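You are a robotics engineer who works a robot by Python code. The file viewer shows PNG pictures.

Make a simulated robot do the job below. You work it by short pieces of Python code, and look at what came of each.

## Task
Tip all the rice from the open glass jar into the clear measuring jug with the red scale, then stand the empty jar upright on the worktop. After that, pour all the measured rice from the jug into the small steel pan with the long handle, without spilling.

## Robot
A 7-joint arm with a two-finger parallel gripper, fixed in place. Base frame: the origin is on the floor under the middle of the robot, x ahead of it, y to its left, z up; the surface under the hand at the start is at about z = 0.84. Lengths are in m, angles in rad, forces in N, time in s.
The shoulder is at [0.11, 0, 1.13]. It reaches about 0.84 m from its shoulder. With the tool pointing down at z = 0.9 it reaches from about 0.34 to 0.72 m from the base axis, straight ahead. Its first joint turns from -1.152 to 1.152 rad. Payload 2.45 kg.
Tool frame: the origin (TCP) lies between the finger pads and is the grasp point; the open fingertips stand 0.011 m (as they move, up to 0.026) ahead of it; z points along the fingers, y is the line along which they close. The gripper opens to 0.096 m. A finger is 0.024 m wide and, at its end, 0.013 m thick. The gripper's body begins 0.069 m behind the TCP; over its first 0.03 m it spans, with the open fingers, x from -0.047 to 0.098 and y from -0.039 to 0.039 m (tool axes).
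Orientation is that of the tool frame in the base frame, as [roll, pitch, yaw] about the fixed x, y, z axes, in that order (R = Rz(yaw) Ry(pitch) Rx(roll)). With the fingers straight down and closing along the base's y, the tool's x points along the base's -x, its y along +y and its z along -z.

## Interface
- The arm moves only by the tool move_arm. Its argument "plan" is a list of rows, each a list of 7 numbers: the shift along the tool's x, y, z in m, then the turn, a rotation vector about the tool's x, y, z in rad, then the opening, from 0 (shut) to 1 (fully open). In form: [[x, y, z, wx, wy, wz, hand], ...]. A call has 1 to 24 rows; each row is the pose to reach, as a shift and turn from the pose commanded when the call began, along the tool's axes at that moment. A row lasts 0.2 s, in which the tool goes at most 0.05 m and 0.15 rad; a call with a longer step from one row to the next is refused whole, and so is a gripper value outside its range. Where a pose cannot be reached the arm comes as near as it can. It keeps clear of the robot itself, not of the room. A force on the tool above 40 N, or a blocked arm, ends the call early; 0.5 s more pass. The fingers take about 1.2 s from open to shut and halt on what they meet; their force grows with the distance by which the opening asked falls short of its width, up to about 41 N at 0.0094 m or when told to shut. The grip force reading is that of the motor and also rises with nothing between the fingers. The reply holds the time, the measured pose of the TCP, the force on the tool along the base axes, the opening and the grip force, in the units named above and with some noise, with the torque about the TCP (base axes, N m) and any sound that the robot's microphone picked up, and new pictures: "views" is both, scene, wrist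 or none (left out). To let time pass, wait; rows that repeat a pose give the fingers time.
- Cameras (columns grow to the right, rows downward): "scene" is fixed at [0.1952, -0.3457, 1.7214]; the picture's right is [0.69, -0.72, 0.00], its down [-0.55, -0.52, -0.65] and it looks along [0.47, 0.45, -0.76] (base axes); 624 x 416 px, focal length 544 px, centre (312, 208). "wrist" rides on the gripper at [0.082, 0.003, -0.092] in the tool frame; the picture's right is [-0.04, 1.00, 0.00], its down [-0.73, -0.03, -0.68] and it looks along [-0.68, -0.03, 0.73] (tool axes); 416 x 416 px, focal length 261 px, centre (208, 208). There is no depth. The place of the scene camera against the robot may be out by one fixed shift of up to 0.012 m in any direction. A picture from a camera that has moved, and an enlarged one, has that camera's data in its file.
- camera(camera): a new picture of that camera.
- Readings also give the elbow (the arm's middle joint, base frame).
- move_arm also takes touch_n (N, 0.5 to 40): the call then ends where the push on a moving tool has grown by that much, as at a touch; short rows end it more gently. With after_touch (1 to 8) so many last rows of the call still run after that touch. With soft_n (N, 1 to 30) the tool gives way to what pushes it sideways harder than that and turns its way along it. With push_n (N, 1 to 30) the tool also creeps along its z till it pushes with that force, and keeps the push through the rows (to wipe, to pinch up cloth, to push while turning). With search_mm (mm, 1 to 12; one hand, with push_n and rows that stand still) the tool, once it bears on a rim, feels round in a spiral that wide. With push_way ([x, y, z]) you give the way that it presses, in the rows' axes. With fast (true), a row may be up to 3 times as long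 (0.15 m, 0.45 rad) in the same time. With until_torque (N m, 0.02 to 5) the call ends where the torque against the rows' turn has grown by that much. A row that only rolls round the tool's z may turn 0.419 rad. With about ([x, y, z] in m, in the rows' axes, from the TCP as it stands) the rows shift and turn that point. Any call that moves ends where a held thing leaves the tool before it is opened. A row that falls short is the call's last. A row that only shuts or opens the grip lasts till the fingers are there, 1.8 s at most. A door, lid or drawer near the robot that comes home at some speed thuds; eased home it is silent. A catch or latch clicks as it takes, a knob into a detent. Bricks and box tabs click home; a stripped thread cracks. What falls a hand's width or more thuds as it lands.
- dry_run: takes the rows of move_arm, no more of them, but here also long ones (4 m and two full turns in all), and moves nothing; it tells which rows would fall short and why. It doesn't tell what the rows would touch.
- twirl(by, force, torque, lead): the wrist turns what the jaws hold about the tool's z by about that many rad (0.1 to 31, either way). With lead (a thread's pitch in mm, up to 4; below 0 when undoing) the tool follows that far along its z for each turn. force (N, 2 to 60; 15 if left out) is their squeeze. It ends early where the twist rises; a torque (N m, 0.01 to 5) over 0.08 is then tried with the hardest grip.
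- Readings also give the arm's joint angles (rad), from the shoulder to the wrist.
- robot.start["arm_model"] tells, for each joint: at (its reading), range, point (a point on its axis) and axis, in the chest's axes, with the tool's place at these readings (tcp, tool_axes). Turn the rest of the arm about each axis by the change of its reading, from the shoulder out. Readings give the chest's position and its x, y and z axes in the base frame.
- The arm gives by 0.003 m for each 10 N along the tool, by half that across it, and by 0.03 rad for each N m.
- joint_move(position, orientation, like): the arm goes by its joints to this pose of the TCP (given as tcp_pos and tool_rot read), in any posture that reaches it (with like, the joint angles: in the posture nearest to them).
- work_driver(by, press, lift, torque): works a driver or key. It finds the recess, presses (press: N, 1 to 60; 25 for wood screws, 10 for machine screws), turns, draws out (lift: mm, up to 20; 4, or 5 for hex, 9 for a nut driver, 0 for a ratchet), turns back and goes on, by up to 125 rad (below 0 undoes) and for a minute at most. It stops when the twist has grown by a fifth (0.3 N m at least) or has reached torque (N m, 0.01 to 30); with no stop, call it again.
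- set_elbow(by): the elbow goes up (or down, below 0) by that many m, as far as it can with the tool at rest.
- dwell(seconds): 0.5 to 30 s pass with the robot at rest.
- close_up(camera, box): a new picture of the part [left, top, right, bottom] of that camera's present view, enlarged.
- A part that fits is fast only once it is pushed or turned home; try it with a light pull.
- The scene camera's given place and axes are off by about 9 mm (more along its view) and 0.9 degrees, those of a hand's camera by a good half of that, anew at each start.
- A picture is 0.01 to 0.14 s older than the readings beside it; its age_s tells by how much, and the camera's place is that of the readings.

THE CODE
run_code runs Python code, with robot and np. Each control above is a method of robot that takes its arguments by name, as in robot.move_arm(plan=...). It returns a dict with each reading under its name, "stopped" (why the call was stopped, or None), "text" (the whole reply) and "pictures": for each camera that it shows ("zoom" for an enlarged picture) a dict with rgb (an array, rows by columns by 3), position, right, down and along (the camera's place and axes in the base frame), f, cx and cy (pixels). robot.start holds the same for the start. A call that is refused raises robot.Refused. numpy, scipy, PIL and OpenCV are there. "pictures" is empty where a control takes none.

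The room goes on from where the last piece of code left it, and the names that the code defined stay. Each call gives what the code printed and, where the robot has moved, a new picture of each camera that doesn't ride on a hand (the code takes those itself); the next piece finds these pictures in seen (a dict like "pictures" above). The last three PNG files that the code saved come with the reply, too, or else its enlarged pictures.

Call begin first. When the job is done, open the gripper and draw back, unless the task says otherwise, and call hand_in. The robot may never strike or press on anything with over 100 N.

Request:
begin()

```text
The code runs in /workdir/runs/start0.
clock: 0.0
tcp_pos: [0.4349, 0.0368, 1.3452]
tool_rot: [-3.141, -0.001, -3.14]
ft_force: [0.3, 0.5, 0.2]
ft_torque: [-0.01, -0.01, 0.01]
finger_gap: 0.0961
finger_force: 0.1
joint angles: [-0.105, 0.066, 0.005, 1.215, 0.0, 1.861, 0.11]
elbow: [0.1597, 0.0076, 1.4499]
chest position: [0.1107, 0.001, 1.1292]
chest axes: [[1.0, 0.0004, 0.0], [-0.0004, 1.0, 0.0], [0.0, 0.0, 1.0]]
at 0 s; pictures: scene
```

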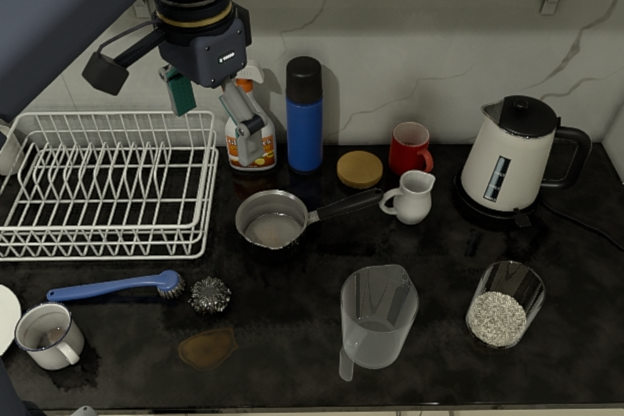

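```python
print(robot.start.keys())
for k,v in robot.start.items():
    if k!='pictures': print(k,v)
for k,v in robot.start['pictures'].items():
    print(k,{a:b for a,b in v.items() if a!='rgb'})
from PIL import Image
r=robot.close_up(camera='scene',box=[320,240,570,400])
Image.fromarray(r['pictures']['zoom']['rgb']).save('a.png')
print(r['text'])
r=robot.close_up(camera='scene',box=[220,140,450,290])
Image.fromarray(r['pictures']['zoom']['rgb']).save('b.png')
r=robot.camera(camera='wrist')
print({a:b for a,b in r['pictures']['wrist'].items() if a!='rgb'})
Image.fromarray(r['pictures']['wrist']['rgb']).save('c.png')
```

```text
dict_keys(['stopped', 'text', 'clock', 'tcp_pos', 'tool_rot', 'ft_force', 'ft_torque', 'finger_gap', 'finger_force', 'joint angles', 'elbow', 'chest position', 'chest axes', 'pictures', 'arm_model'])
stopped None
text clock: 0.0
tcp_pos: [0.4349, 0.0368, 1.3452]
tool_rot: [-3.141, -0.001, -3.14]
ft_force: [0.3, 0.5, 0.2]
ft_torque: [-0.01, -0.01, 0.01]
finger_gap: 0.0961
finger_force: 0.1
joint angles: [-0.105, 0.066, 0.005, 1.215, 0.0, 1.861, 0.11]
elbow: [0.1597, 0.0076, 1.4499]
chest position: [0.1107, 0.001, 1.1292]
chest axes: [[1.0, 0.0004, 0.0], [-0.0004, 1.0, 0.0], [0.0, 0.0, 1.0]]
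clock 0.0
tcp_pos [0.4349, 0.0368, 1.3452]
tool_rot [-3.141, -0.001, -3.14]
ft_force [0.3, 0.5, 0.2]
ft_torque [-0.01, -0.01, 0.01]
finger_gap 0.0961
finger_force 0.1
joint angles [-0.105, 0.066, 0.005, 1.215, 0.0, 1.861, 0.11]
elbow [0.1597, 0.0076, 1.4499]
chest position [0.1107, 0.001, 1.1292]
chest axes [[1.0, 0.0004, 0.0], [-0.0004, 1.0, 0.0], [0.0, 0.0, 1.0]]
arm_model {'at': [-0.10455, 0.06597, 0.00541, 1.21545, -0.00035, 1.86035, 0.10943], 'range': [[-1.11701, 1.11701], [-1.46608, 2.05949], [-2.56563, 2.56563], [0.03491, 2.56563], [-2.86234, 2.86234], [-2.00713, 2.00713], [-3.00197, 3.00197]], 'point': [[0.0, 0.0, -0.116], [0.0, 0.0, 0.0], [0.0063, 0.0007, 0.0965], [0.0487, 0.0053, 0.3199], [0.1315, 0.0144, 0.3737], [0.3243, 0.0357, 0.4314], [0.3243, 0.0356, 0.3664]], 'axis': [[0.0, 0.0, -1.0], [-0.1044, 0.9945, 0.0], [0.0655, 0.0069, 0.9978], [-0.1097, 0.994, 0.0004], [0.9526, 0.1051, 0.2854], [-0.1096, 0.994, 0.0], [-0.0001, 0.0, -1.0]], 'slides': [False, False, False, False, False, False, False], 'tcp': [0.3243, 0.0356, 0.2148], 'tool_axes': [[-1.0, -0.0005, 0.0001], [-0.0005, 1.0, 0.0], [-0.0001, 0.0, -1.0]]}
scene {'position': array([ 0.1952, -0.3457,  1.7214]), 'right': array([ 0.6906, -0.7232,  0.    ]), 'down': array([-0.5496, -0.5248, -0.65  ]), 'along': array([ 0.4701,  0.4489, -0.7599]), 'f': 543.6, 'cx': 312.0, 'cy': 208.0, 'age_s': 0.116}
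wrist {'position': array([0.3525, 0.0394, 1.4372]), 'right': array([3.860e-02, 9.992e-01, 2.000e-04]), 'down': array([ 0.734 , -0.0284,  0.6785]), 'along': array([ 0.678 , -0.026 , -0.7345]), 'f': 261.1, 'cx': 208.0, 'cy': 208.0, 'age_s': 0.111}
2.50 times; it has an f, cx and cy of its own
{'position': array([0.3525, 0.0394, 1.4372]), 'right': array([3.860e-02, 9.992e-01, 2.000e-04]), 'down': array([ 0.734 , -0.0284,  0.6785]), 'along': array([ 0.678 , -0.026 , -0.7345]), 'f': 261.1, 'cx': 208.0, 'cy': 208.0, 'age_s': 0.111}
at 0 s; pictures: a.png, b.png, c.png
```

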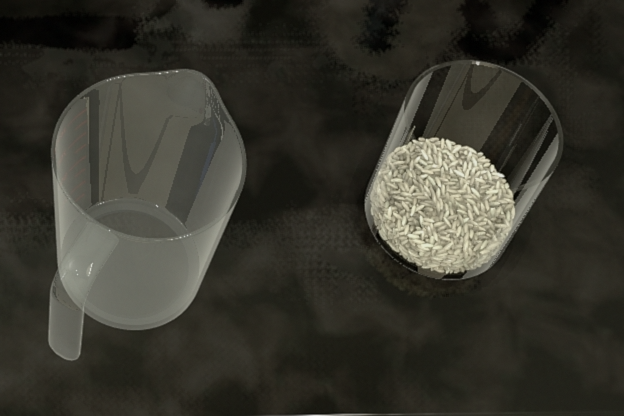

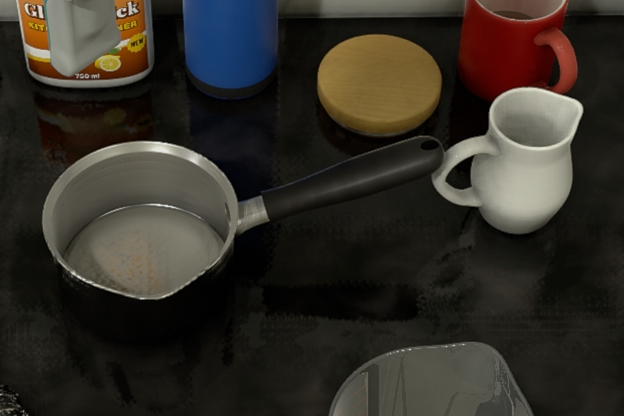

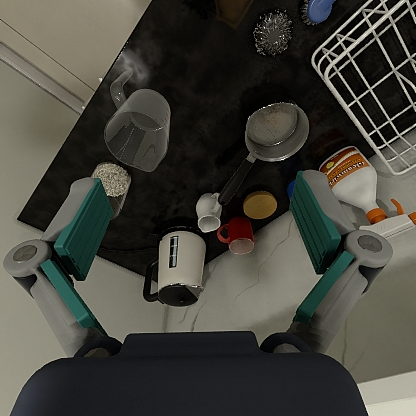

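```python
from scipy.spatial.transform import Rotation as Rot
import cv2
np.set_printoptions(precision=4,suppress=True,linewidth=150)
def ray(c,u,v):
    d=np.array(c['along'])+np.array(c['right'])*(u-c['cx'])/c['f']+np.array(c['down'])*(v-c['cy'])/c['f']
    return np.array(c['position']),d/np.linalg.norm(d)
def onz(c,u,v,z):
    o,d=ray(c,u,v); return o+d*(z-o[2])/d[2]
def proj(c,p):
    p=np.atleast_2d(p)-np.array(c['position'])
    z=p@np.array(c['along'])
    return np.stack([c['cx']+c['f']*(p@np.array(c['right']))/z,c['cy']+c['f']*(p@np.array(c['down']))/z],-1)
def tri(obs):
    A=np.zeros((3,3));b=np.zeros(3)
    rs=[ray(*o) for o in obs]
    for o,d in rs:
        M=np.eye(3)-np.outer(d,d);A+=M;b+=M@o
    p=np.linalg.solve(A,b)
    return p,[np.linalg.norm(np.cross(p-o,d)) for o,d in rs]
def save(c,n,s=1):
    im=Image.fromarray(c['rgb'])
    if s!=1: im=im.resize((int(im.width*s),int(im.height*s)),Image.LANCZOS)
    im.save(n)
def zoom(cam,box,n=None,s=1):
    c=robot.close_up(camera=cam,box=box)['pictures']['zoom']
    if n: save(c,n,s)
    return c
S0=robot.start['pictures']['scene'];W0=robot.start['pictures']['wrist']
for n,(u,v) in dict(jug=(372,345),jar=(494,324),pan=(274,238),edgeL=(100,410),edgeR=(600,405),wall=(450,145)).items():
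    print(n,onz(S0,u,v,0.84))
zA=zoom('wrist',[70,50,230,230],'a.png',2)
zB=zoom('wrist',[190,80,330,220],'b.png',2)
for z in (zA,zB): print({a:b for a,b in z.items() if a!='rgb'},z['rgb'].shape)
```

```text
jug [ 0.5843 -0.1197  0.84  ]
jar [ 0.7681 -0.2527  0.84  ]
pan [0.6288 0.1754 0.84  ]
edgeL [0.1922 0.126  0.84  ]
edgeR [ 0.759  -0.4559  0.84  ]
wall [1.1082 0.0742 0.84  ]
{'position': array([0.3525, 0.0394, 1.4372]), 'right': array([0.0386, 0.9992, 0.0002]), 'down': array([ 0.734 , -0.0284,  0.6785]), 'along': array([ 0.678 , -0.026 , -0.7345]), 'f': 603.4, 'cx': 342.0, 'cy': 365.2, 'age_s': 0.111} (416, 416, 3)
{'position': array([0.3525, 0.0394, 1.4372]), 'right': array([0.0386, 0.9992, 0.0002]), 'down': array([ 0.734 , -0.0284,  0.6785]), 'along': array([ 0.678 , -0.026 , -0.7345]), 'f': 775.8, 'cx': 53.5, 'cy': 380.3, 'age_s': 0.111} (416, 416, 3)
at 0 s; pictures: a.png, b.png
```

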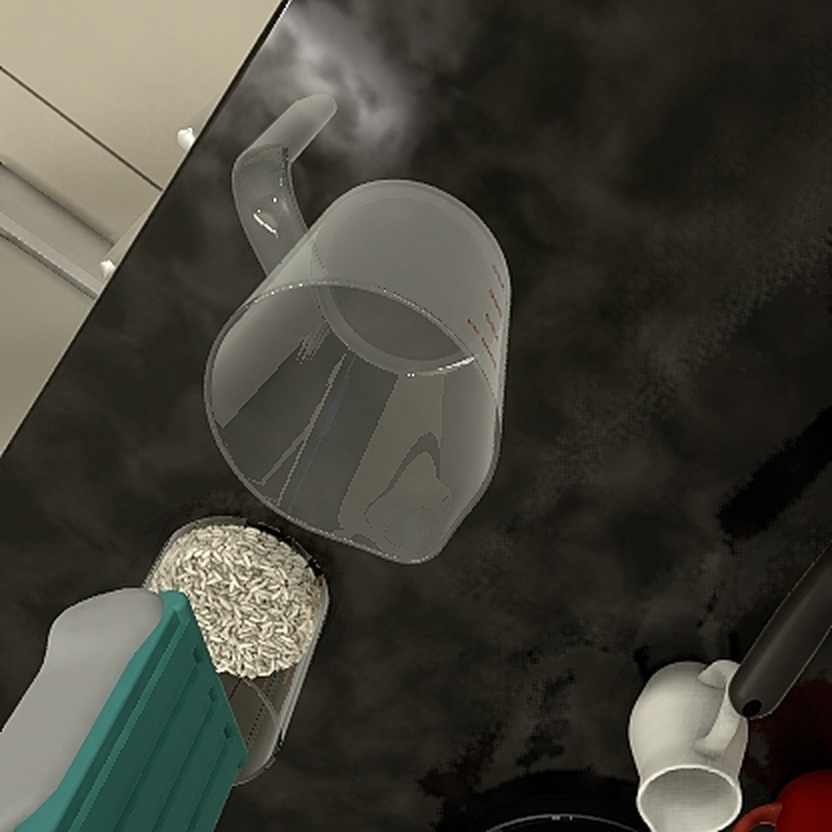

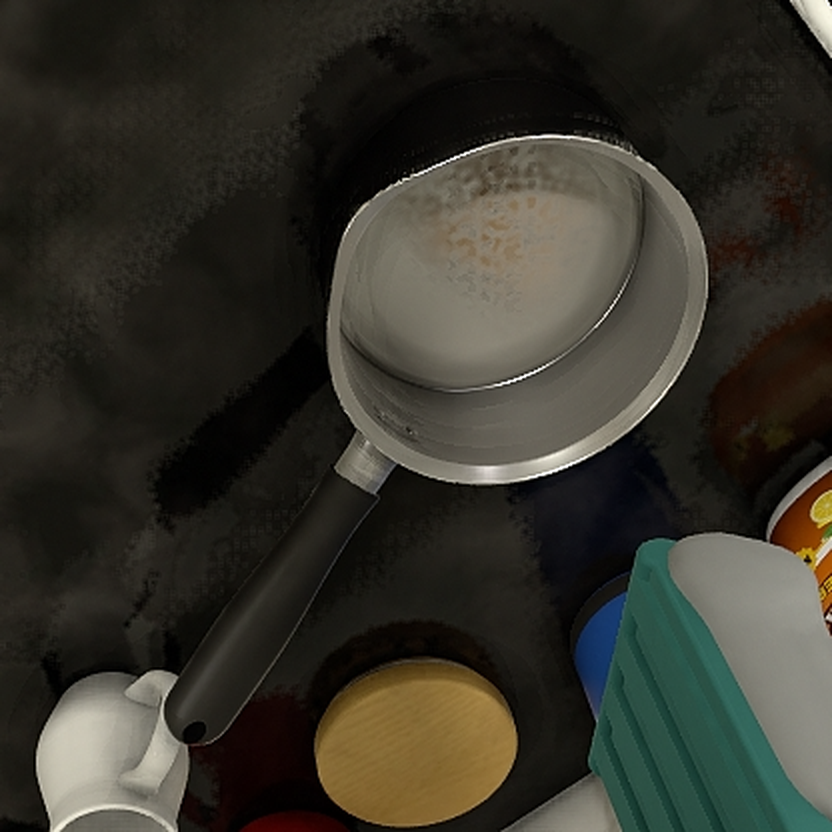

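```python
AM=robot.start['arm_model']; CH=np.array(robot.start['chest position'])
q0=np.array(AM['at']);QR=np.array(AM['range']);PT=np.array(AM['point']);AX=np.array(AM['axis']);AX/=np.linalg.norm(AX,axis=1)[:,None]
T0=np.array(AM['tcp']);R0=np.array(AM['tool_axes']).T
def fk(q,full=False):
    R=np.eye(3);t=np.zeros(3);pts=[];axs=[]
    for i in range(7):
        pts.append(R@PT[i]+t+CH);axs.append(R@AX[i])
        Ri=Rot.from_rotvec(AX[i]*(q[i]-q0[i])).as_matrix()
        t=t+R@(PT[i]-Ri@PT[i]);R=R@Ri
    p=R@T0+t+CH;Rt=R@R0
    return (p,Rt,np.array(pts),np.array(axs)) if full else (p,Rt)
def ik(p,R,q,iters=100,mar=0.03):
    q=np.array(q,float).copy()
    for k in range(iters):
        pp,RR,pts,axs=fk(q,True)
        e=np.r_[p-pp,0.3*Rot.from_matrix(R@RR.T).as_rotvec()]
        if np.linalg.norm(e)<2e-4:break
        J=np.vstack([np.cross(axs,pp-pts).T,0.3*axs.T])
        free=np.ones(7,bool)
        for _ in range(3):
            Jf=J*free
            dq=Jf.T@np.linalg.solve(Jf@Jf.T+4e-4*np.eye(6),e)
            bad=((q<=QR[:,0]+mar+1e-6)&(dq<0))|((q>=QR[:,1]-mar-1e-6)&(dq>0))
            if not bad.any():break
            free&=~bad
        m=np.abs(dq).max()
        if m>0.3:dq*=0.3/m
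        q=np.clip(q+dq,QR[:,0]+mar,QR[:,1]-mar)
    return q,np.linalg.norm(e)
def rpy2R(r):return Rot.from_euler('xyz',r).as_matrix()
def R2rpy(R):return Rot.from_matrix(R).as_euler('xyz').tolist()
class St:pass
st=St();st.p=np.array(robot.start['tcp_pos']);st.R=rpy2R(robot.start['tool_rot']);st.g=1.0;st.r=robot.start
def sync(r):
    st.p=np.array(r['tcp_pos']);st.R=rpy2R(r['tool_rot']);st.r=r
def rows_of(poses,g):
    out=[]
    for i,(p,R) in enumerate(poses):
        gg=g[i] if hasattr(g,'__len__') else g
        out.append([*(st.R.T@(p-st.p)),*Rot.from_matrix(st.R.T@R).as_rotvec(),gg])
    return [[float(x) for x in r] for r in out]
def brief(r):
    print('t',r['clock'],'p',r['tcp_pos'],'rot',r['tool_rot'],'F',r['ft_force'],'T',r['ft_torque'],'gap',r['finger_gap'],r['finger_force'],'q',r['joint angles'],'STOP' if r['stopped'] else '',r['stopped'] or '')
    known=('clock','tcp_pos','tool_rot','ft_force','ft_torque','finger_gap','finger_force','joint angles','elbow','chest')
    for l in r['text'].split('\n'):
        if l and not l.startswith(known): print('   >>',l)
def run(poses,g=None,verbose=True,**kw):
    if g is None:g=st.g
    for i in range(0,len(poses),24):
        ch=poses[i:i+24]
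        r=robot.move_arm(plan=rows_of(ch,g),**kw)
        st.g=g;st.r=r
        err=np.linalg.norm(np.array(r['tcp_pos'])-ch[-1][0]);er=np.linalg.norm(Rot.from_matrix(rpy2R(r['tool_rot']).T@ch[-1][1]).as_rotvec())
        if r['stopped'] or err>0.008 or er>0.06:
            sync(r);brief(r);print('OFF by',err,er);r['bad']=True;return r
        st.p,st.R=ch[-1][0].copy(),ch[-1][1].copy()
    if verbose:brief(r)
    r['bad']=False
    return r
def line(p0,Ra,p1,Rb,v=0.03,w=0.1,ease=True):
    rv=Rot.from_matrix(Ra.T@Rb).as_rotvec()
    n=max(1,int(np.ceil(max(np.linalg.norm(p1-p0)/v,np.linalg.norm(rv)/w))))
    if ease and n>=2:
        wts=np.r_[0.35,0.7,np.ones(n-1),0.7,0.35]; ss=np.cumsum(wts)/wts.sum()
    else: ss=np.arange(1,n+1)/n
    return [(p0+(p1-p0)*s,Ra@Rot.from_rotvec(rv*s).as_matrix()) for s in ss]
def goto(p=None,R=None,g=None,v=0.03,w=0.1,**kw):
    p=st.p if p is None else np.array(p,float);R=st.R if R is None else R
    return run(line(st.p,st.R,p,R,v,w),g,**kw)
def grip(g,n=1,**kw): return run([(st.p,st.R)]*n,g,**kw)
def dry(poses,g=None):
    return robot.dry_run(plan=rows_of(poses,st.g if g is None else g))['text']
def Rz(a):return Rot.from_euler('z',a).as_matrix()
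def Ry(a):return Rot.from_euler('y',a).as_matrix()
def Rx(a):return Rot.from_euler('x',a).as_matrix()
RD=np.diag([-1.,1,-1])
def Rtool(yaw,pitch,roll=0):
    # pitch: 0 = fingers down, pi/2 = fingers level along yaw ; camera below/behind; roll pi = camera on top
    return Rz(yaw)@Ry(-pitch)@RD@Rz(roll)
D=np.deg2rad
print(fk(robot.start['joint angles']))
r=goto([0.58,-0.17,1.25],Rtool(D(-20),D(-10)))
W1=robot.camera(camera='wrist')['pictures']['wrist'];save(W1,'a.png',2)
print(fk(r['joint angles']))
```

```text
(array([0.4349, 0.0367, 1.3441]), array([[-1.    , -0.0001, -0.0004],
       [-0.0001,  1.    ,  0.0003],
       [ 0.0004,  0.0003, -1.    ]]))
t 2.4 p [0.5584, -0.1422, 1.2605] rot [3.133, -0.152, 2.84] F [-0.2, -0.3, -0.2] T [0.0, 0.0, 0.0] gap 0.0961 0.0 q [0.298, 0.691, -0.035, 0.579, 0.028, 2.023, -0.016]  
   >> out of reach, approached as far as the arm can: row 10 (row 10: joint 6 at its end (1 is at the shoulder); short by 0.01 m and 0.017 rad)
   >> joints allow a turn about the tool's z of: [3.142, -3.142]
OFF by 0.036737582936279274 0.051986031387604985
(array([ 0.5589, -0.1412,  1.2606]), array([[-0.9445,  0.2963, -0.1417],
       [ 0.2919,  0.9551,  0.051 ],
       [ 0.1504,  0.0068, -0.9886]]))
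at 2 s; pictures: scene, a.png
```

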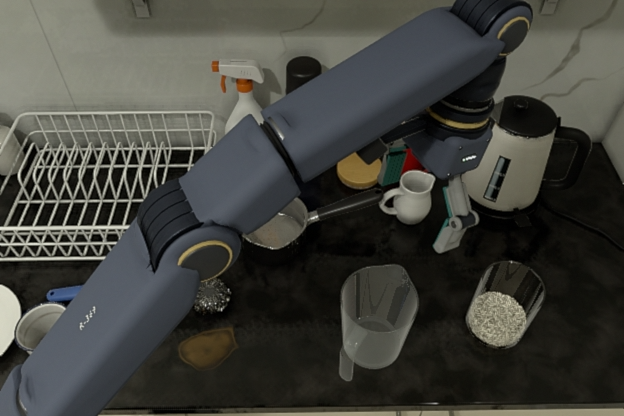

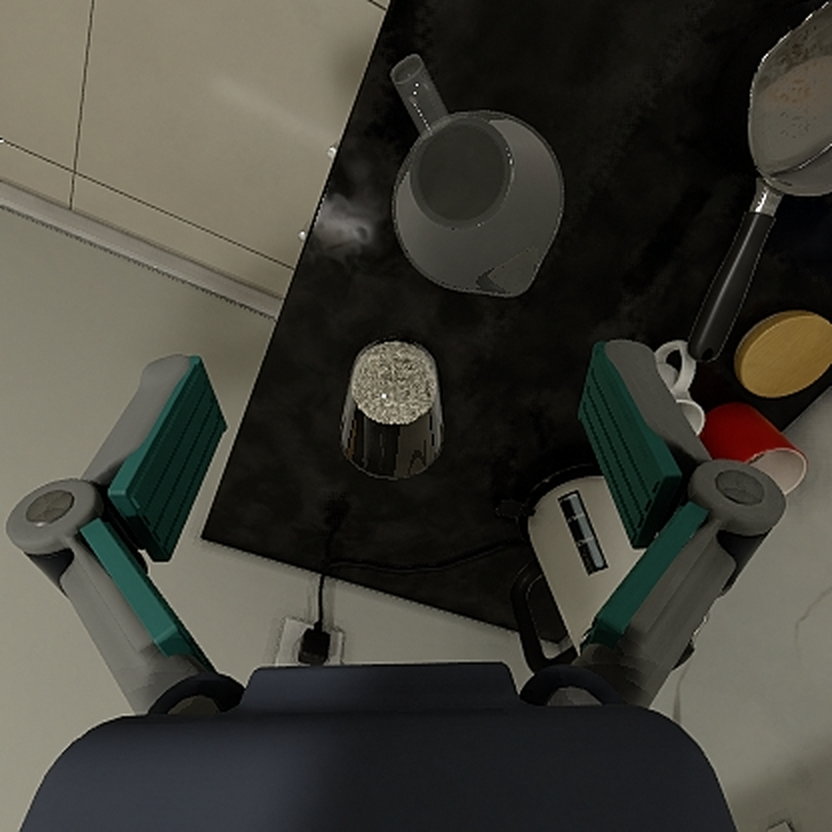

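```python
zJ1=zoom('wrist',[160,160,240,245],'a.png',2)
zG1=zoom('wrist',[175,20,305,155],'b.png',2)
zJ0=zoom('scene',[440,250,570,355],'c.png',1.5)
for z in (zJ1,zG1,zJ0): print({a:b for a,b in z.items() if a!='rgb'},z['rgb'].shape)
```

```text
{'position': array([ 0.4962, -0.1194,  1.3642]), 'right': array([ 0.3347,  0.9424, -0.001 ]), 'down': array([ 0.78  , -0.2764,  0.5614]), 'along': array([ 0.5287, -0.1887, -0.8276]), 'f': 1277.8, 'cx': 247.2, 'cy': 234.9, 'age_s': 0.111} (416, 416, 3)
{'position': array([ 0.4962, -0.1194,  1.3642]), 'right': array([ 0.3347,  0.9424, -0.001 ]), 'down': array([ 0.78  , -0.2764,  0.5614]), 'along': array([ 0.5287, -0.1887, -0.8276]), 'f': 804.5, 'cx': 109.4, 'cy': 579.3, 'age_s': 0.111} (416, 416, 3)
{'position': array([ 0.1952, -0.3457,  1.7214]), 'right': array([ 0.6906, -0.7232,  0.    ]), 'down': array([-0.5496, -0.5248, -0.65  ]), 'along': array([ 0.4701,  0.4489, -0.7599]), 'f': 2153.8, 'cx': -452.6, 'cy': -166.4, 'age_s': 0.116} (416, 624, 3)
at 2 s; pictures: a.png, b.png, c.png
```

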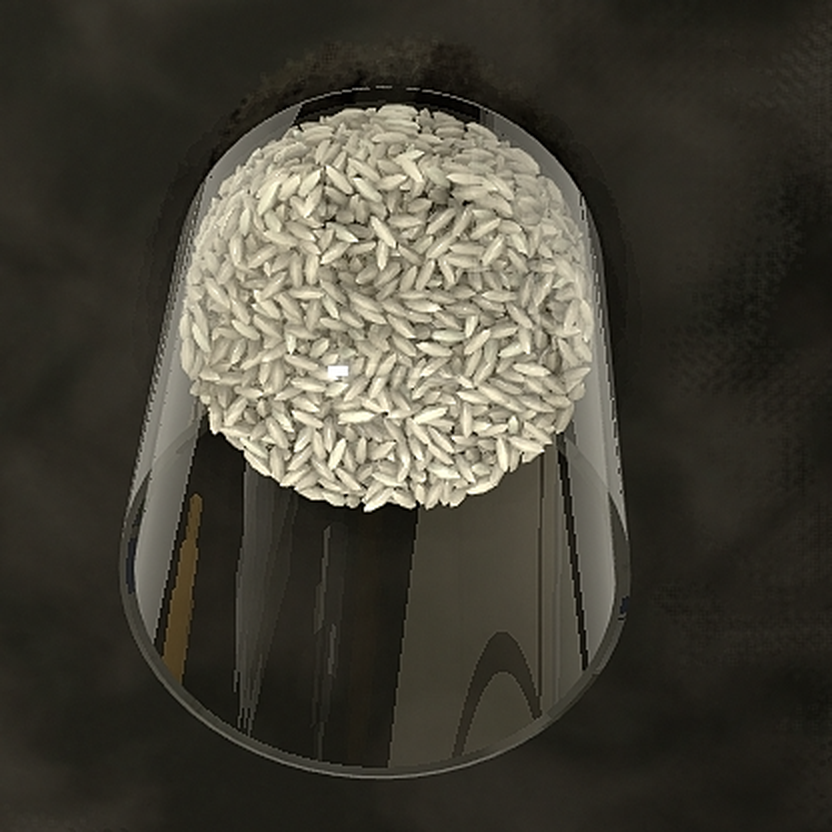

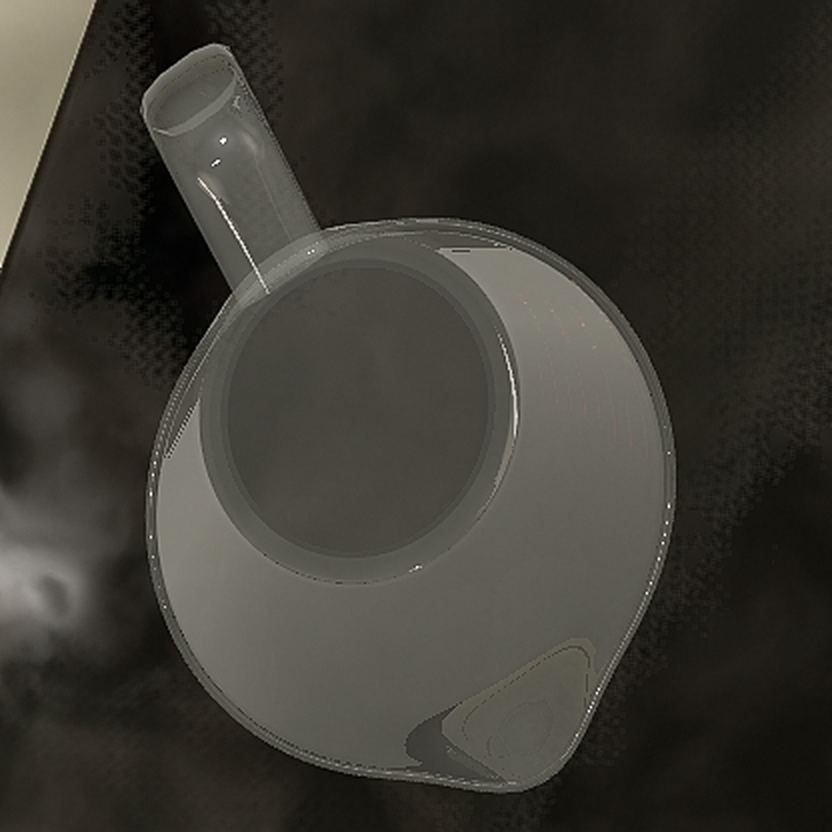

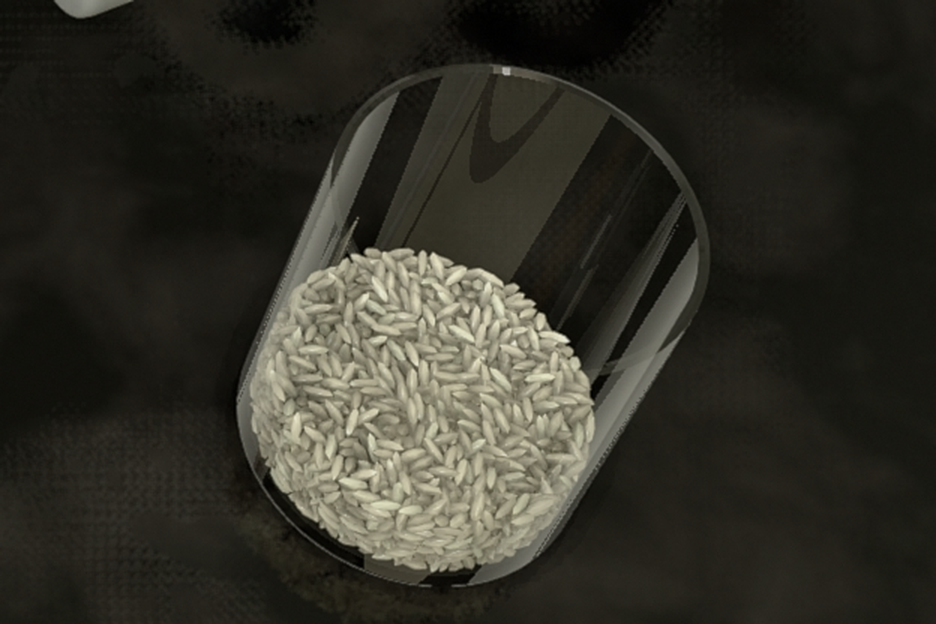

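```python
from scipy.optimize import least_squares
def circ_res(c,pts,s,x,y,z,r):
    P=np.array([onz(c,u/s,v/s,z) for u,v in pts])
    return np.hypot(P[:,0]-x,P[:,1]-y)-r
def fitc(obs,z=None,x0=(0.7,-0.2,0.9,0.04)):
    if z is None:
        f=lambda a:np.concatenate([circ_res(c,p,s,*a) for c,p,s in obs]);s=least_squares(f,x0)
    else:
        f=lambda a:np.concatenate([circ_res(c,p,s,a[0],a[1],z,a[2]) for c,p,s in obs]);s=least_squares(f,[x0[0],x0[1],x0[3]])
    return s.x,np.sqrt(np.mean(s.fun**2))
jr1=(zJ1,[(120,565),(631,575),(380,779),(160,682),(590,692),(250,750),(500,757),(195,425),(562,432)],2)
jb1=(zJ1,[(385,86),(250,133),(520,140),(200,185),(575,195)],2)
jr0=(zJ0,[(500,64),(440,68),(380,92),(340,138),(600,95),(660,145),(700,205),(711,260),(695,315),(620,370)],1.5)
jb0=(zJ0,[(237,410),(260,485),(330,555),(430,587),(510,572)],1.5)
print('rim both',fitc([jr1,jr0]));print('base both',fitc([jb1,jb0]))
for z in (0.94,0.95,0.96,0.97,0.98):print(z,fitc([jr1],z),fitc([jr0],z))
for z in (0.83,0.84,0.85):print(z,fitc([jb1],z),fitc([jb0],z))
gr1=(zG1,[(146,510),(165,620),(230,715),(330,768),(677,470),(650,350),(570,260),(430,217),(310,240),(220,310),(165,410)],2)
grA=(zA,[(204,390),(220,335),(270,293),(340,281),(420,305),(475,360),(225,460),(280,515)],2)
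gb1=(zG1,[(199,425),(230,525),(350,584),(470,530),(521,410),(490,310)],2)
gbA=(zA,[(400,180),(350,195),(460,200),(500,250),(410,376),(340,335),(470,360)],2)
print('jug rim',fitc([gr1,grA]),'base',fitc([gb1,gbA]))
print('spout',tri([(zG1,545/2,780/2),(zA,425/2,560/2)]))
print('handle end',tri([(zG1,195/2,85/2),(zA,322/2,104/2)]))
```

```text
rim both (array([ 0.7873, -0.2491,  0.9393,  0.0528]), np.float64(0.0006037787123151654))
base both (array([ 0.7822, -0.2498,  0.8206,  0.0512]), np.float64(0.0005858412953369109))
0.94 (array([ 0.7862, -0.2487,  0.053 ]), np.float64(0.0002618972945803097)) (array([ 0.788 , -0.2494,  0.0521]), np.float64(0.0002965680642210926))
0.95 (array([ 0.7793, -0.2457,  0.0518]), np.float64(0.00025572338381682063)) (array([ 0.7804, -0.2506,  0.0515]), np.float64(0.0002927727217048197))
0.96 (array([ 0.7725, -0.2426,  0.0505]), np.float64(0.0002495494730542671)) (array([ 0.7728, -0.2518,  0.0508]), np.float64(0.0002889773791885527))
0.97 (array([ 0.7657, -0.2396,  0.0493]), np.float64(0.00024337556229034205)) (array([ 0.7652, -0.2531,  0.0501]), np.float64(0.00028518203667247266))
0.98 (array([ 0.7588, -0.2365,  0.048 ]), np.float64(0.0002372016515270046)) (array([ 0.7576, -0.2543,  0.0495]), np.float64(0.0002813866941598645))
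0.83 (array([-561.2562,  219.9541,  603.5951]), np.float64(0.01009188959832783)) (array([-278.03  ,  -32.5343,  280.6329]), np.float64(0.011088559124283495))
0.84 (array([-512.5378,  200.8565,  551.2623]), np.float64(0.009903017556392531)) (array([-982.6226, -114.1235,  989.9274]), np.float64(0.010963172884436627))
0.85 (array([-468.5081,  183.6076,  503.9694]), np.float64(0.009714146130176935)) (array([-414.1522,  -48.2946,  417.652 ]), np.float64(0.010839302069846004))
jug rim (array([ 0.5909, -0.107 ,  0.9849,  0.0596]), np.float64(0.0009572212859535151)) base (array([ 0.5952, -0.1094,  0.8328,  0.0492]), np.float64(0.0012375461686549715))
spout (array([ 0.6631, -0.0916,  0.9795]), [np.float64(0.0014586825828844154), np.float64(0.0014586825828842083)])
handle end (array([ 0.4996, -0.125 ,  0.8696]), [np.float64(0.002790106699241986), np.float64(0.0027901066992420532)])
at 2 s; pictures: none, as the robot has not moved
```

```python
import time, pickle
def hires(cam='wrist',n=3):
    W,H=(416,416) if cam=='wrist' else (624,416)
    out=np.zeros((H*n,W*n,3),np.uint8);c0=None
    base=robot.camera(camera=cam)['pictures'][cam]
    f=base['f']*n;cx=base['cx']*n;cy=base['cy']*n
    for i in range(n):
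        for j in range(n):
            z=zoom(cam,[W*j/n,H*i/n,W*(j+1)/n,H*(i+1)/n])
            s=f/z['f']
            M=np.array([[s,0,cx-s*z['cx']+0.5*(s-1)],[0,s,cy-s*z['cy']+0.5*(s-1)]])
            w=cv2.warpAffine(z['rgb'],M,(W*n,H*n),flags=cv2.INTER_LINEAR,borderMode=cv2.BORDER_REPLICATE)
            out[H*i:H*(i+1),W*j:W*(j+1)]=w[H*i:H*(i+1),W*j:W*(j+1)]
    c=dict(base);c.update(rgb=out,f=f,cx=cx,cy=cy)
    return c
VIEWS=[]
def view(n=2):
    rr=robot.dwell(seconds=0.5)
    c=hires('wrist',n);c['tp']=np.array(rr['tcp_pos']);c['tR']=rpy2R(rr['tool_rot']);c['q']=rr['joint angles']
    VIEWS.append(c);return c
t=time.time()
v=view();save(v,'a.png');print(time.time()-t)
for p,R in [([0.66,-0.22,1.15],Rtool(D(-20),D(15))),([0.62,-0.05,1.17],Rtool(D(-40),D(20))),([0.55,-0.28,1.17],Rtool(D(15),D(25)))]:
    print(ik(np.array(p),R,st.r['joint angles']))
```

```text
2.4741804599761963
(array([ 0.3658,  0.7378, -0.0445,  0.8927,  0.0441,  1.2503, -0.0541]), np.float64(8.262751257118741e-06))
(array([-0.0881,  0.4204, -0.1375,  1.3773, -0.1791,  1.0771,  0.732 ]), np.float64(6.084919345819103e-05))
(array([ 0.7916,  0.4633,  0.1147,  1.334 ,  0.3381,  1.1104, -1.0724]), np.float64(1.3943803625122418e-05))
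at 3 s; pictures: scene, a.png
```

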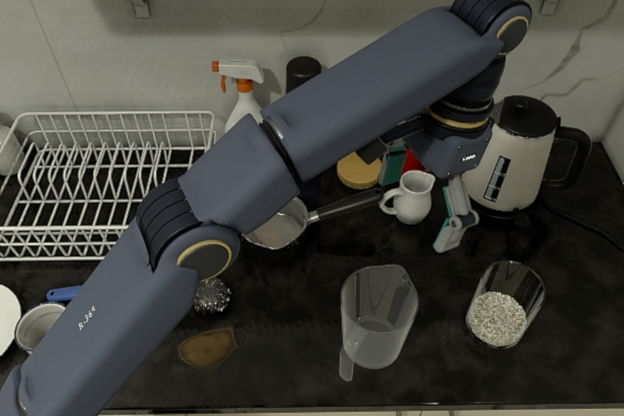

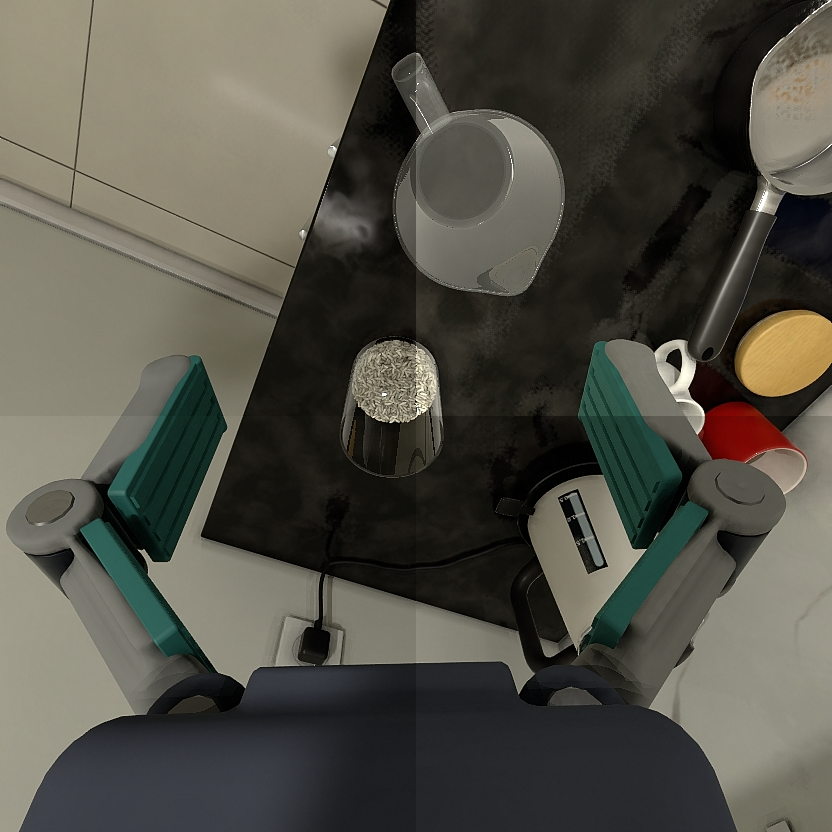

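```python
for n,(p,R) in zip('abc',[([0.55,-0.28,1.17],Rtool(D(15),D(25))),([0.70,-0.23,1.12],Rtool(D(-20),D(20))),([0.62,-0.05,1.17],Rtool(D(-40),D(20)))]):
    r=goto(p,R)
    if r['bad']:break
    v=view(3);save(v,n+'.png')
```

```text
t 5.8 p [0.551, -0.2798, 1.1712] rot [-3.134, 0.439, -2.878] F [-0.6, -0.6, 0.6] T [0.01, 0.02, -0.01] gap 0.0961 0.1 q [0.789, 0.463, 0.115, 1.337, 0.335, 1.103, -1.07]  
   >> joints allow a turn about the tool's z of: [4.363, -2.094]
t 8.8 p [0.701, -0.2305, 1.1212] rot [-3.136, 0.356, 2.794] F [0.4, 0.8, -1.1] T [-0.03, -0.02, 0.02] gap 0.0961 0.0 q [0.319, 0.848, -0.136, 0.815, 0.126, 1.127, -0.077]  
   >> joints allow a turn about the tool's z of: [3.316, -3.142]
t 11.6 p [0.6198, -0.0509, 1.1703] rot [3.141, 0.358, 2.444] F [0.0, 0.0, -1.3] T [0.01, 0.03, -0.02] gap 0.0961 0.0 q [-0.215, 0.429, -0.316, 1.381, -0.094, 1.063, 0.677]  
   >> joints allow a turn about the tool's z of: [2.967, -4.014]
at 12 s; pictures: scene, a.png, b.png, c.png
```

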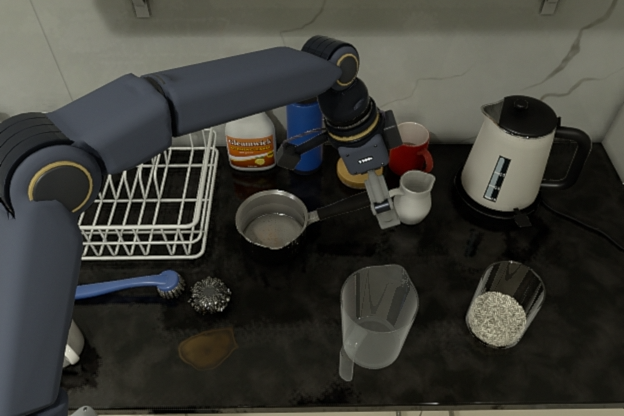

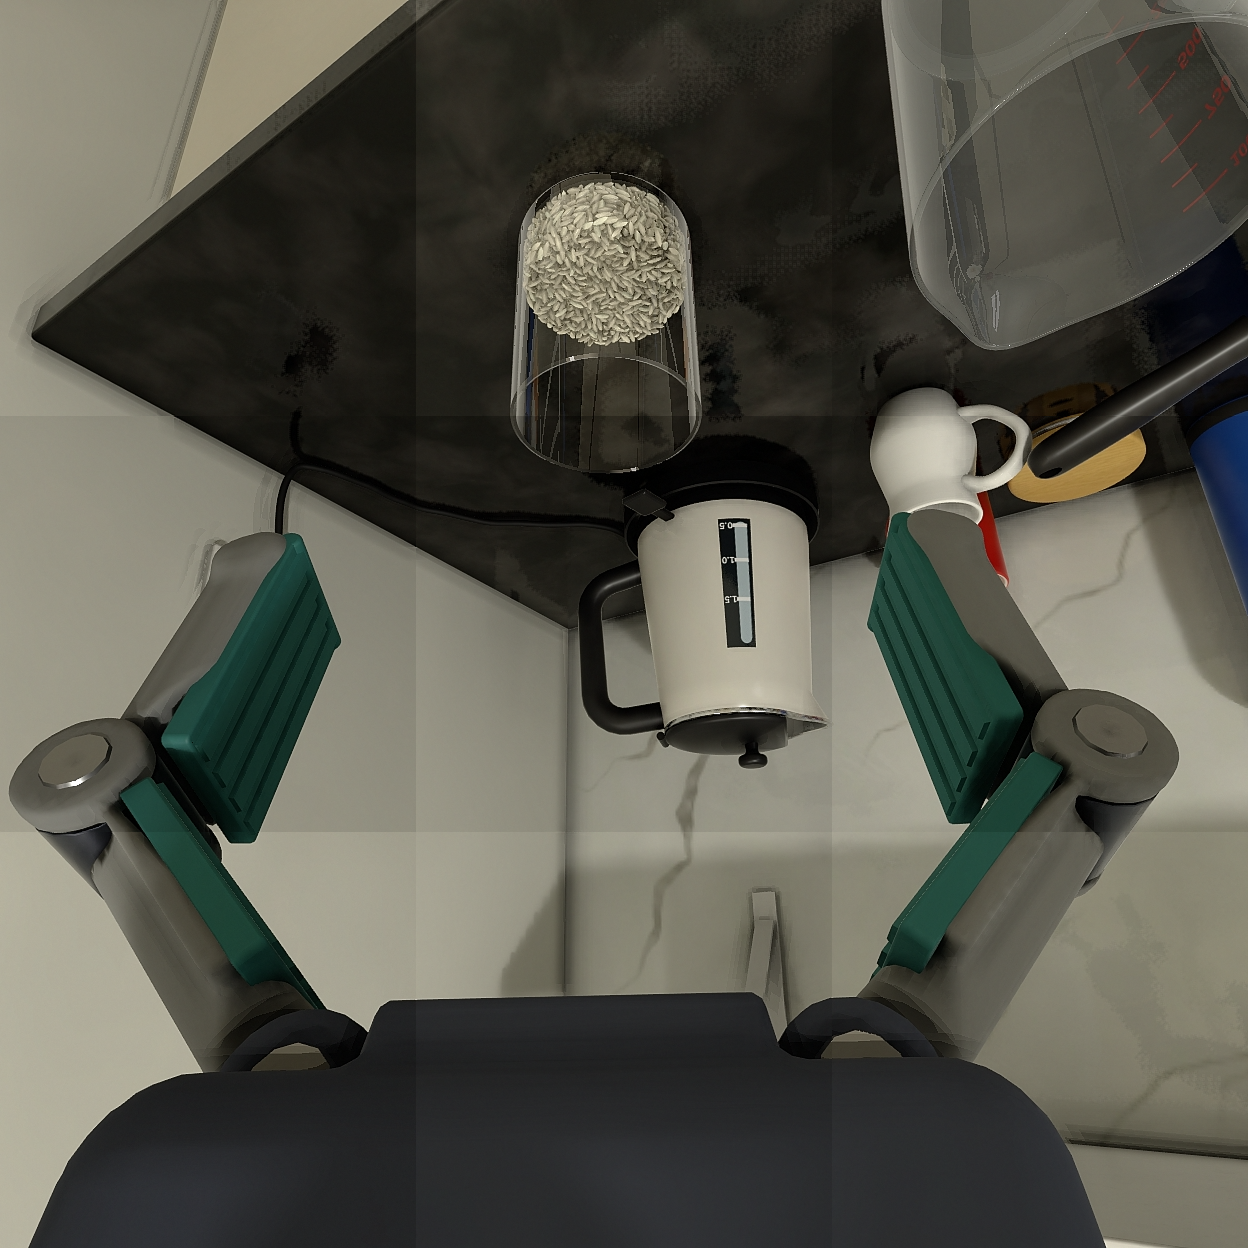

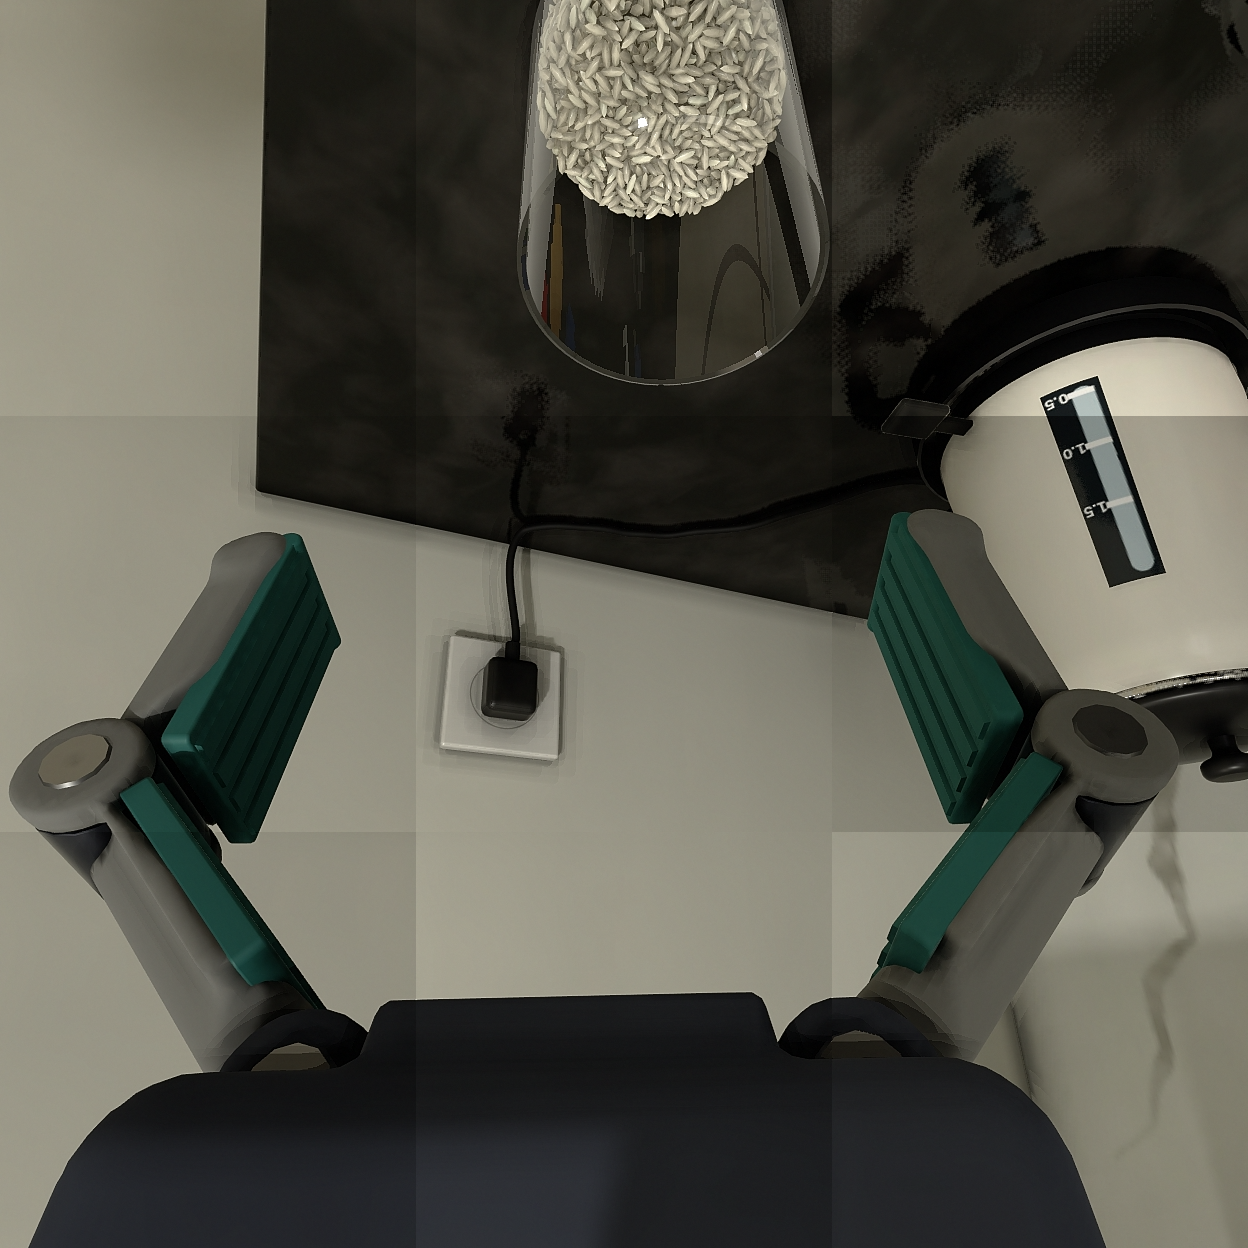

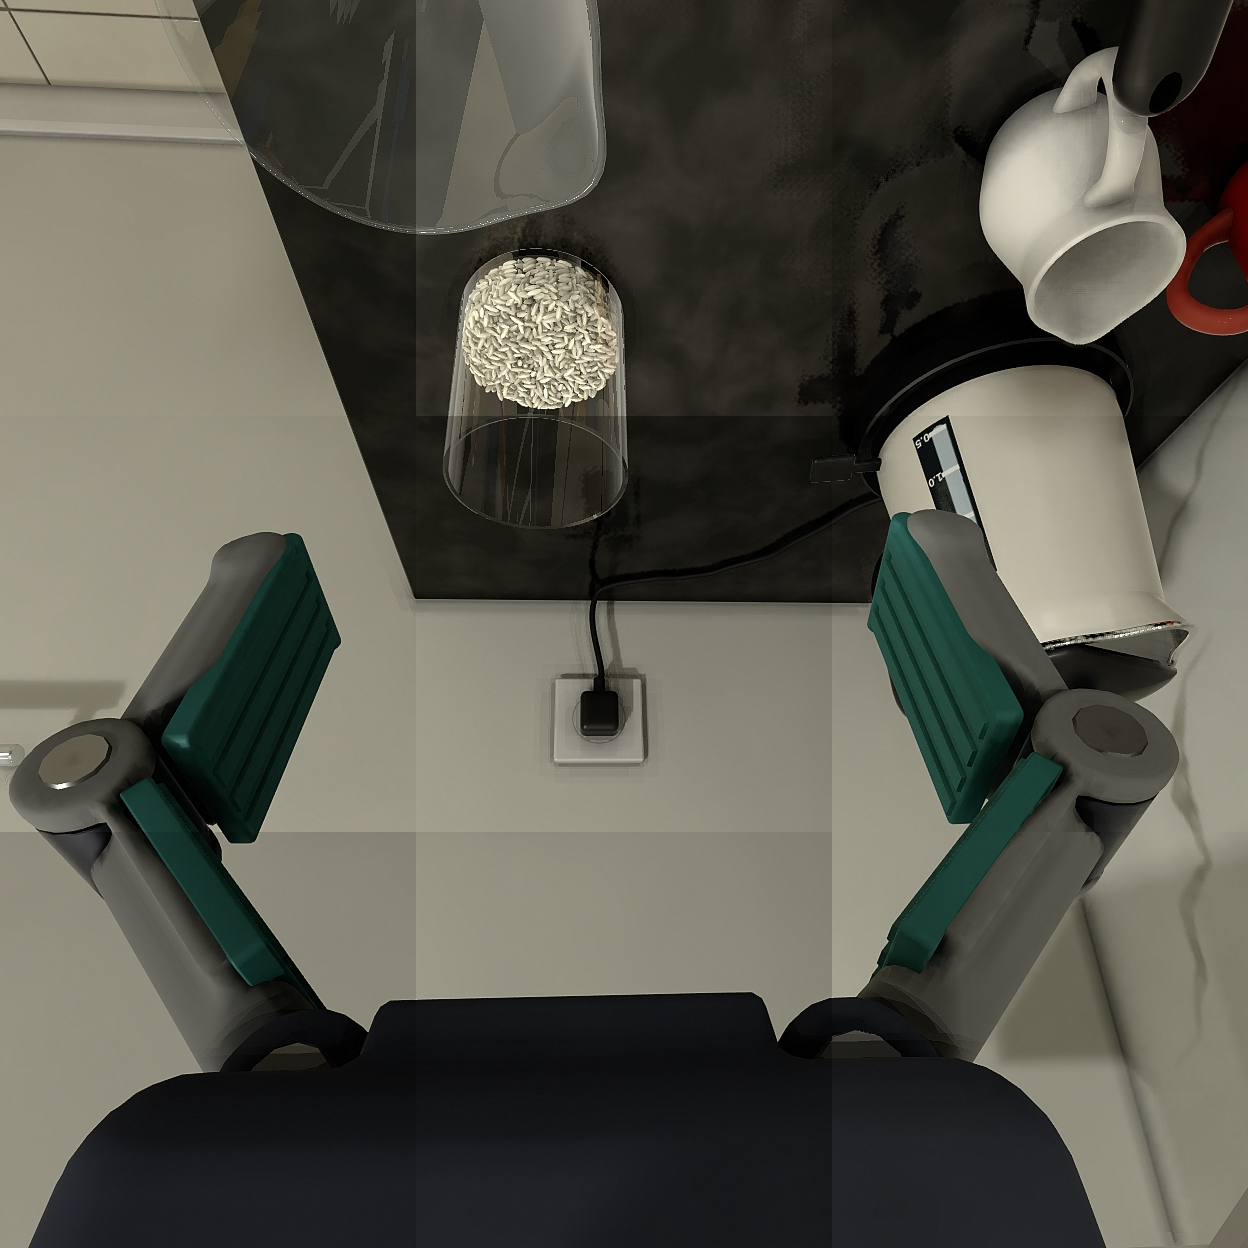

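```python
PS=[([0.50,0.10,1.12],Rtool(D(20),D(0))),([0.52,0.06,1.08],Rtool(D(-85),D(15))),([0.45,-0.15,1.10],Rtool(D(15),D(0)))]
q=st.r['joint angles']
for p,R in PS:
    q,e=ik(np.array(p),R,q);print(q,e)
for n,(p,R) in zip('abc',PS):
    r=goto(p,R)
    if r['bad']:break
    v=view(3);save(v,n+'.png')
```

```text
[-0.2591  0.287  -0.0123  1.6968  0.0039  1.1578 -0.1032] 6.910737249018337e-05
[-0.5576  0.4159 -0.3649  1.7068 -0.1301  1.0819  1.7659] 3.1711807971442983e-06
[ 0.1745  0.2299 -0.2834  1.8585  0.073   1.0632 -0.748 ] 4.413092773769011e-06
t 15.3 p [0.499, 0.0985, 1.1175] rot [-3.131, 0.007, -2.794] F [0.1, -1.1, 1.0] T [0.03, 0.0, -0.01] gap 0.0961 0.0 q [-0.258, 0.284, -0.007, 1.707, -0.007, 1.143, -0.093]  
   >> joints allow a turn about the tool's z of: [3.316, -3.84]
t 20.5 p [0.52, 0.0587, 1.0802] rot [3.134, 0.27, 1.658] F [0.8, -0.6, -0.2] T [-0.01, 0.04, 0.03] gap 0.0961 0.1 q [-0.564, 0.417, -0.37, 1.712, -0.14, 1.072, 1.773]  
   >> joints allow a turn about the tool's z of: [1.745, -5.585]
t 25.5 p [0.4504, -0.1513, 1.1007] rot [-3.133, 0.007, -2.879] F [-0.6, 0.4, -0.2] T [-0.02, 0.0, -0.01] gap 0.0961 0.2 q [0.197, 0.227, -0.253, 1.864, 0.063, 1.049, -0.738]  
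   >> joints allow a turn about the tool's z of: [4.712, -2.443]
at 26 s; pictures: scene, a.png, b.png, c.png
```

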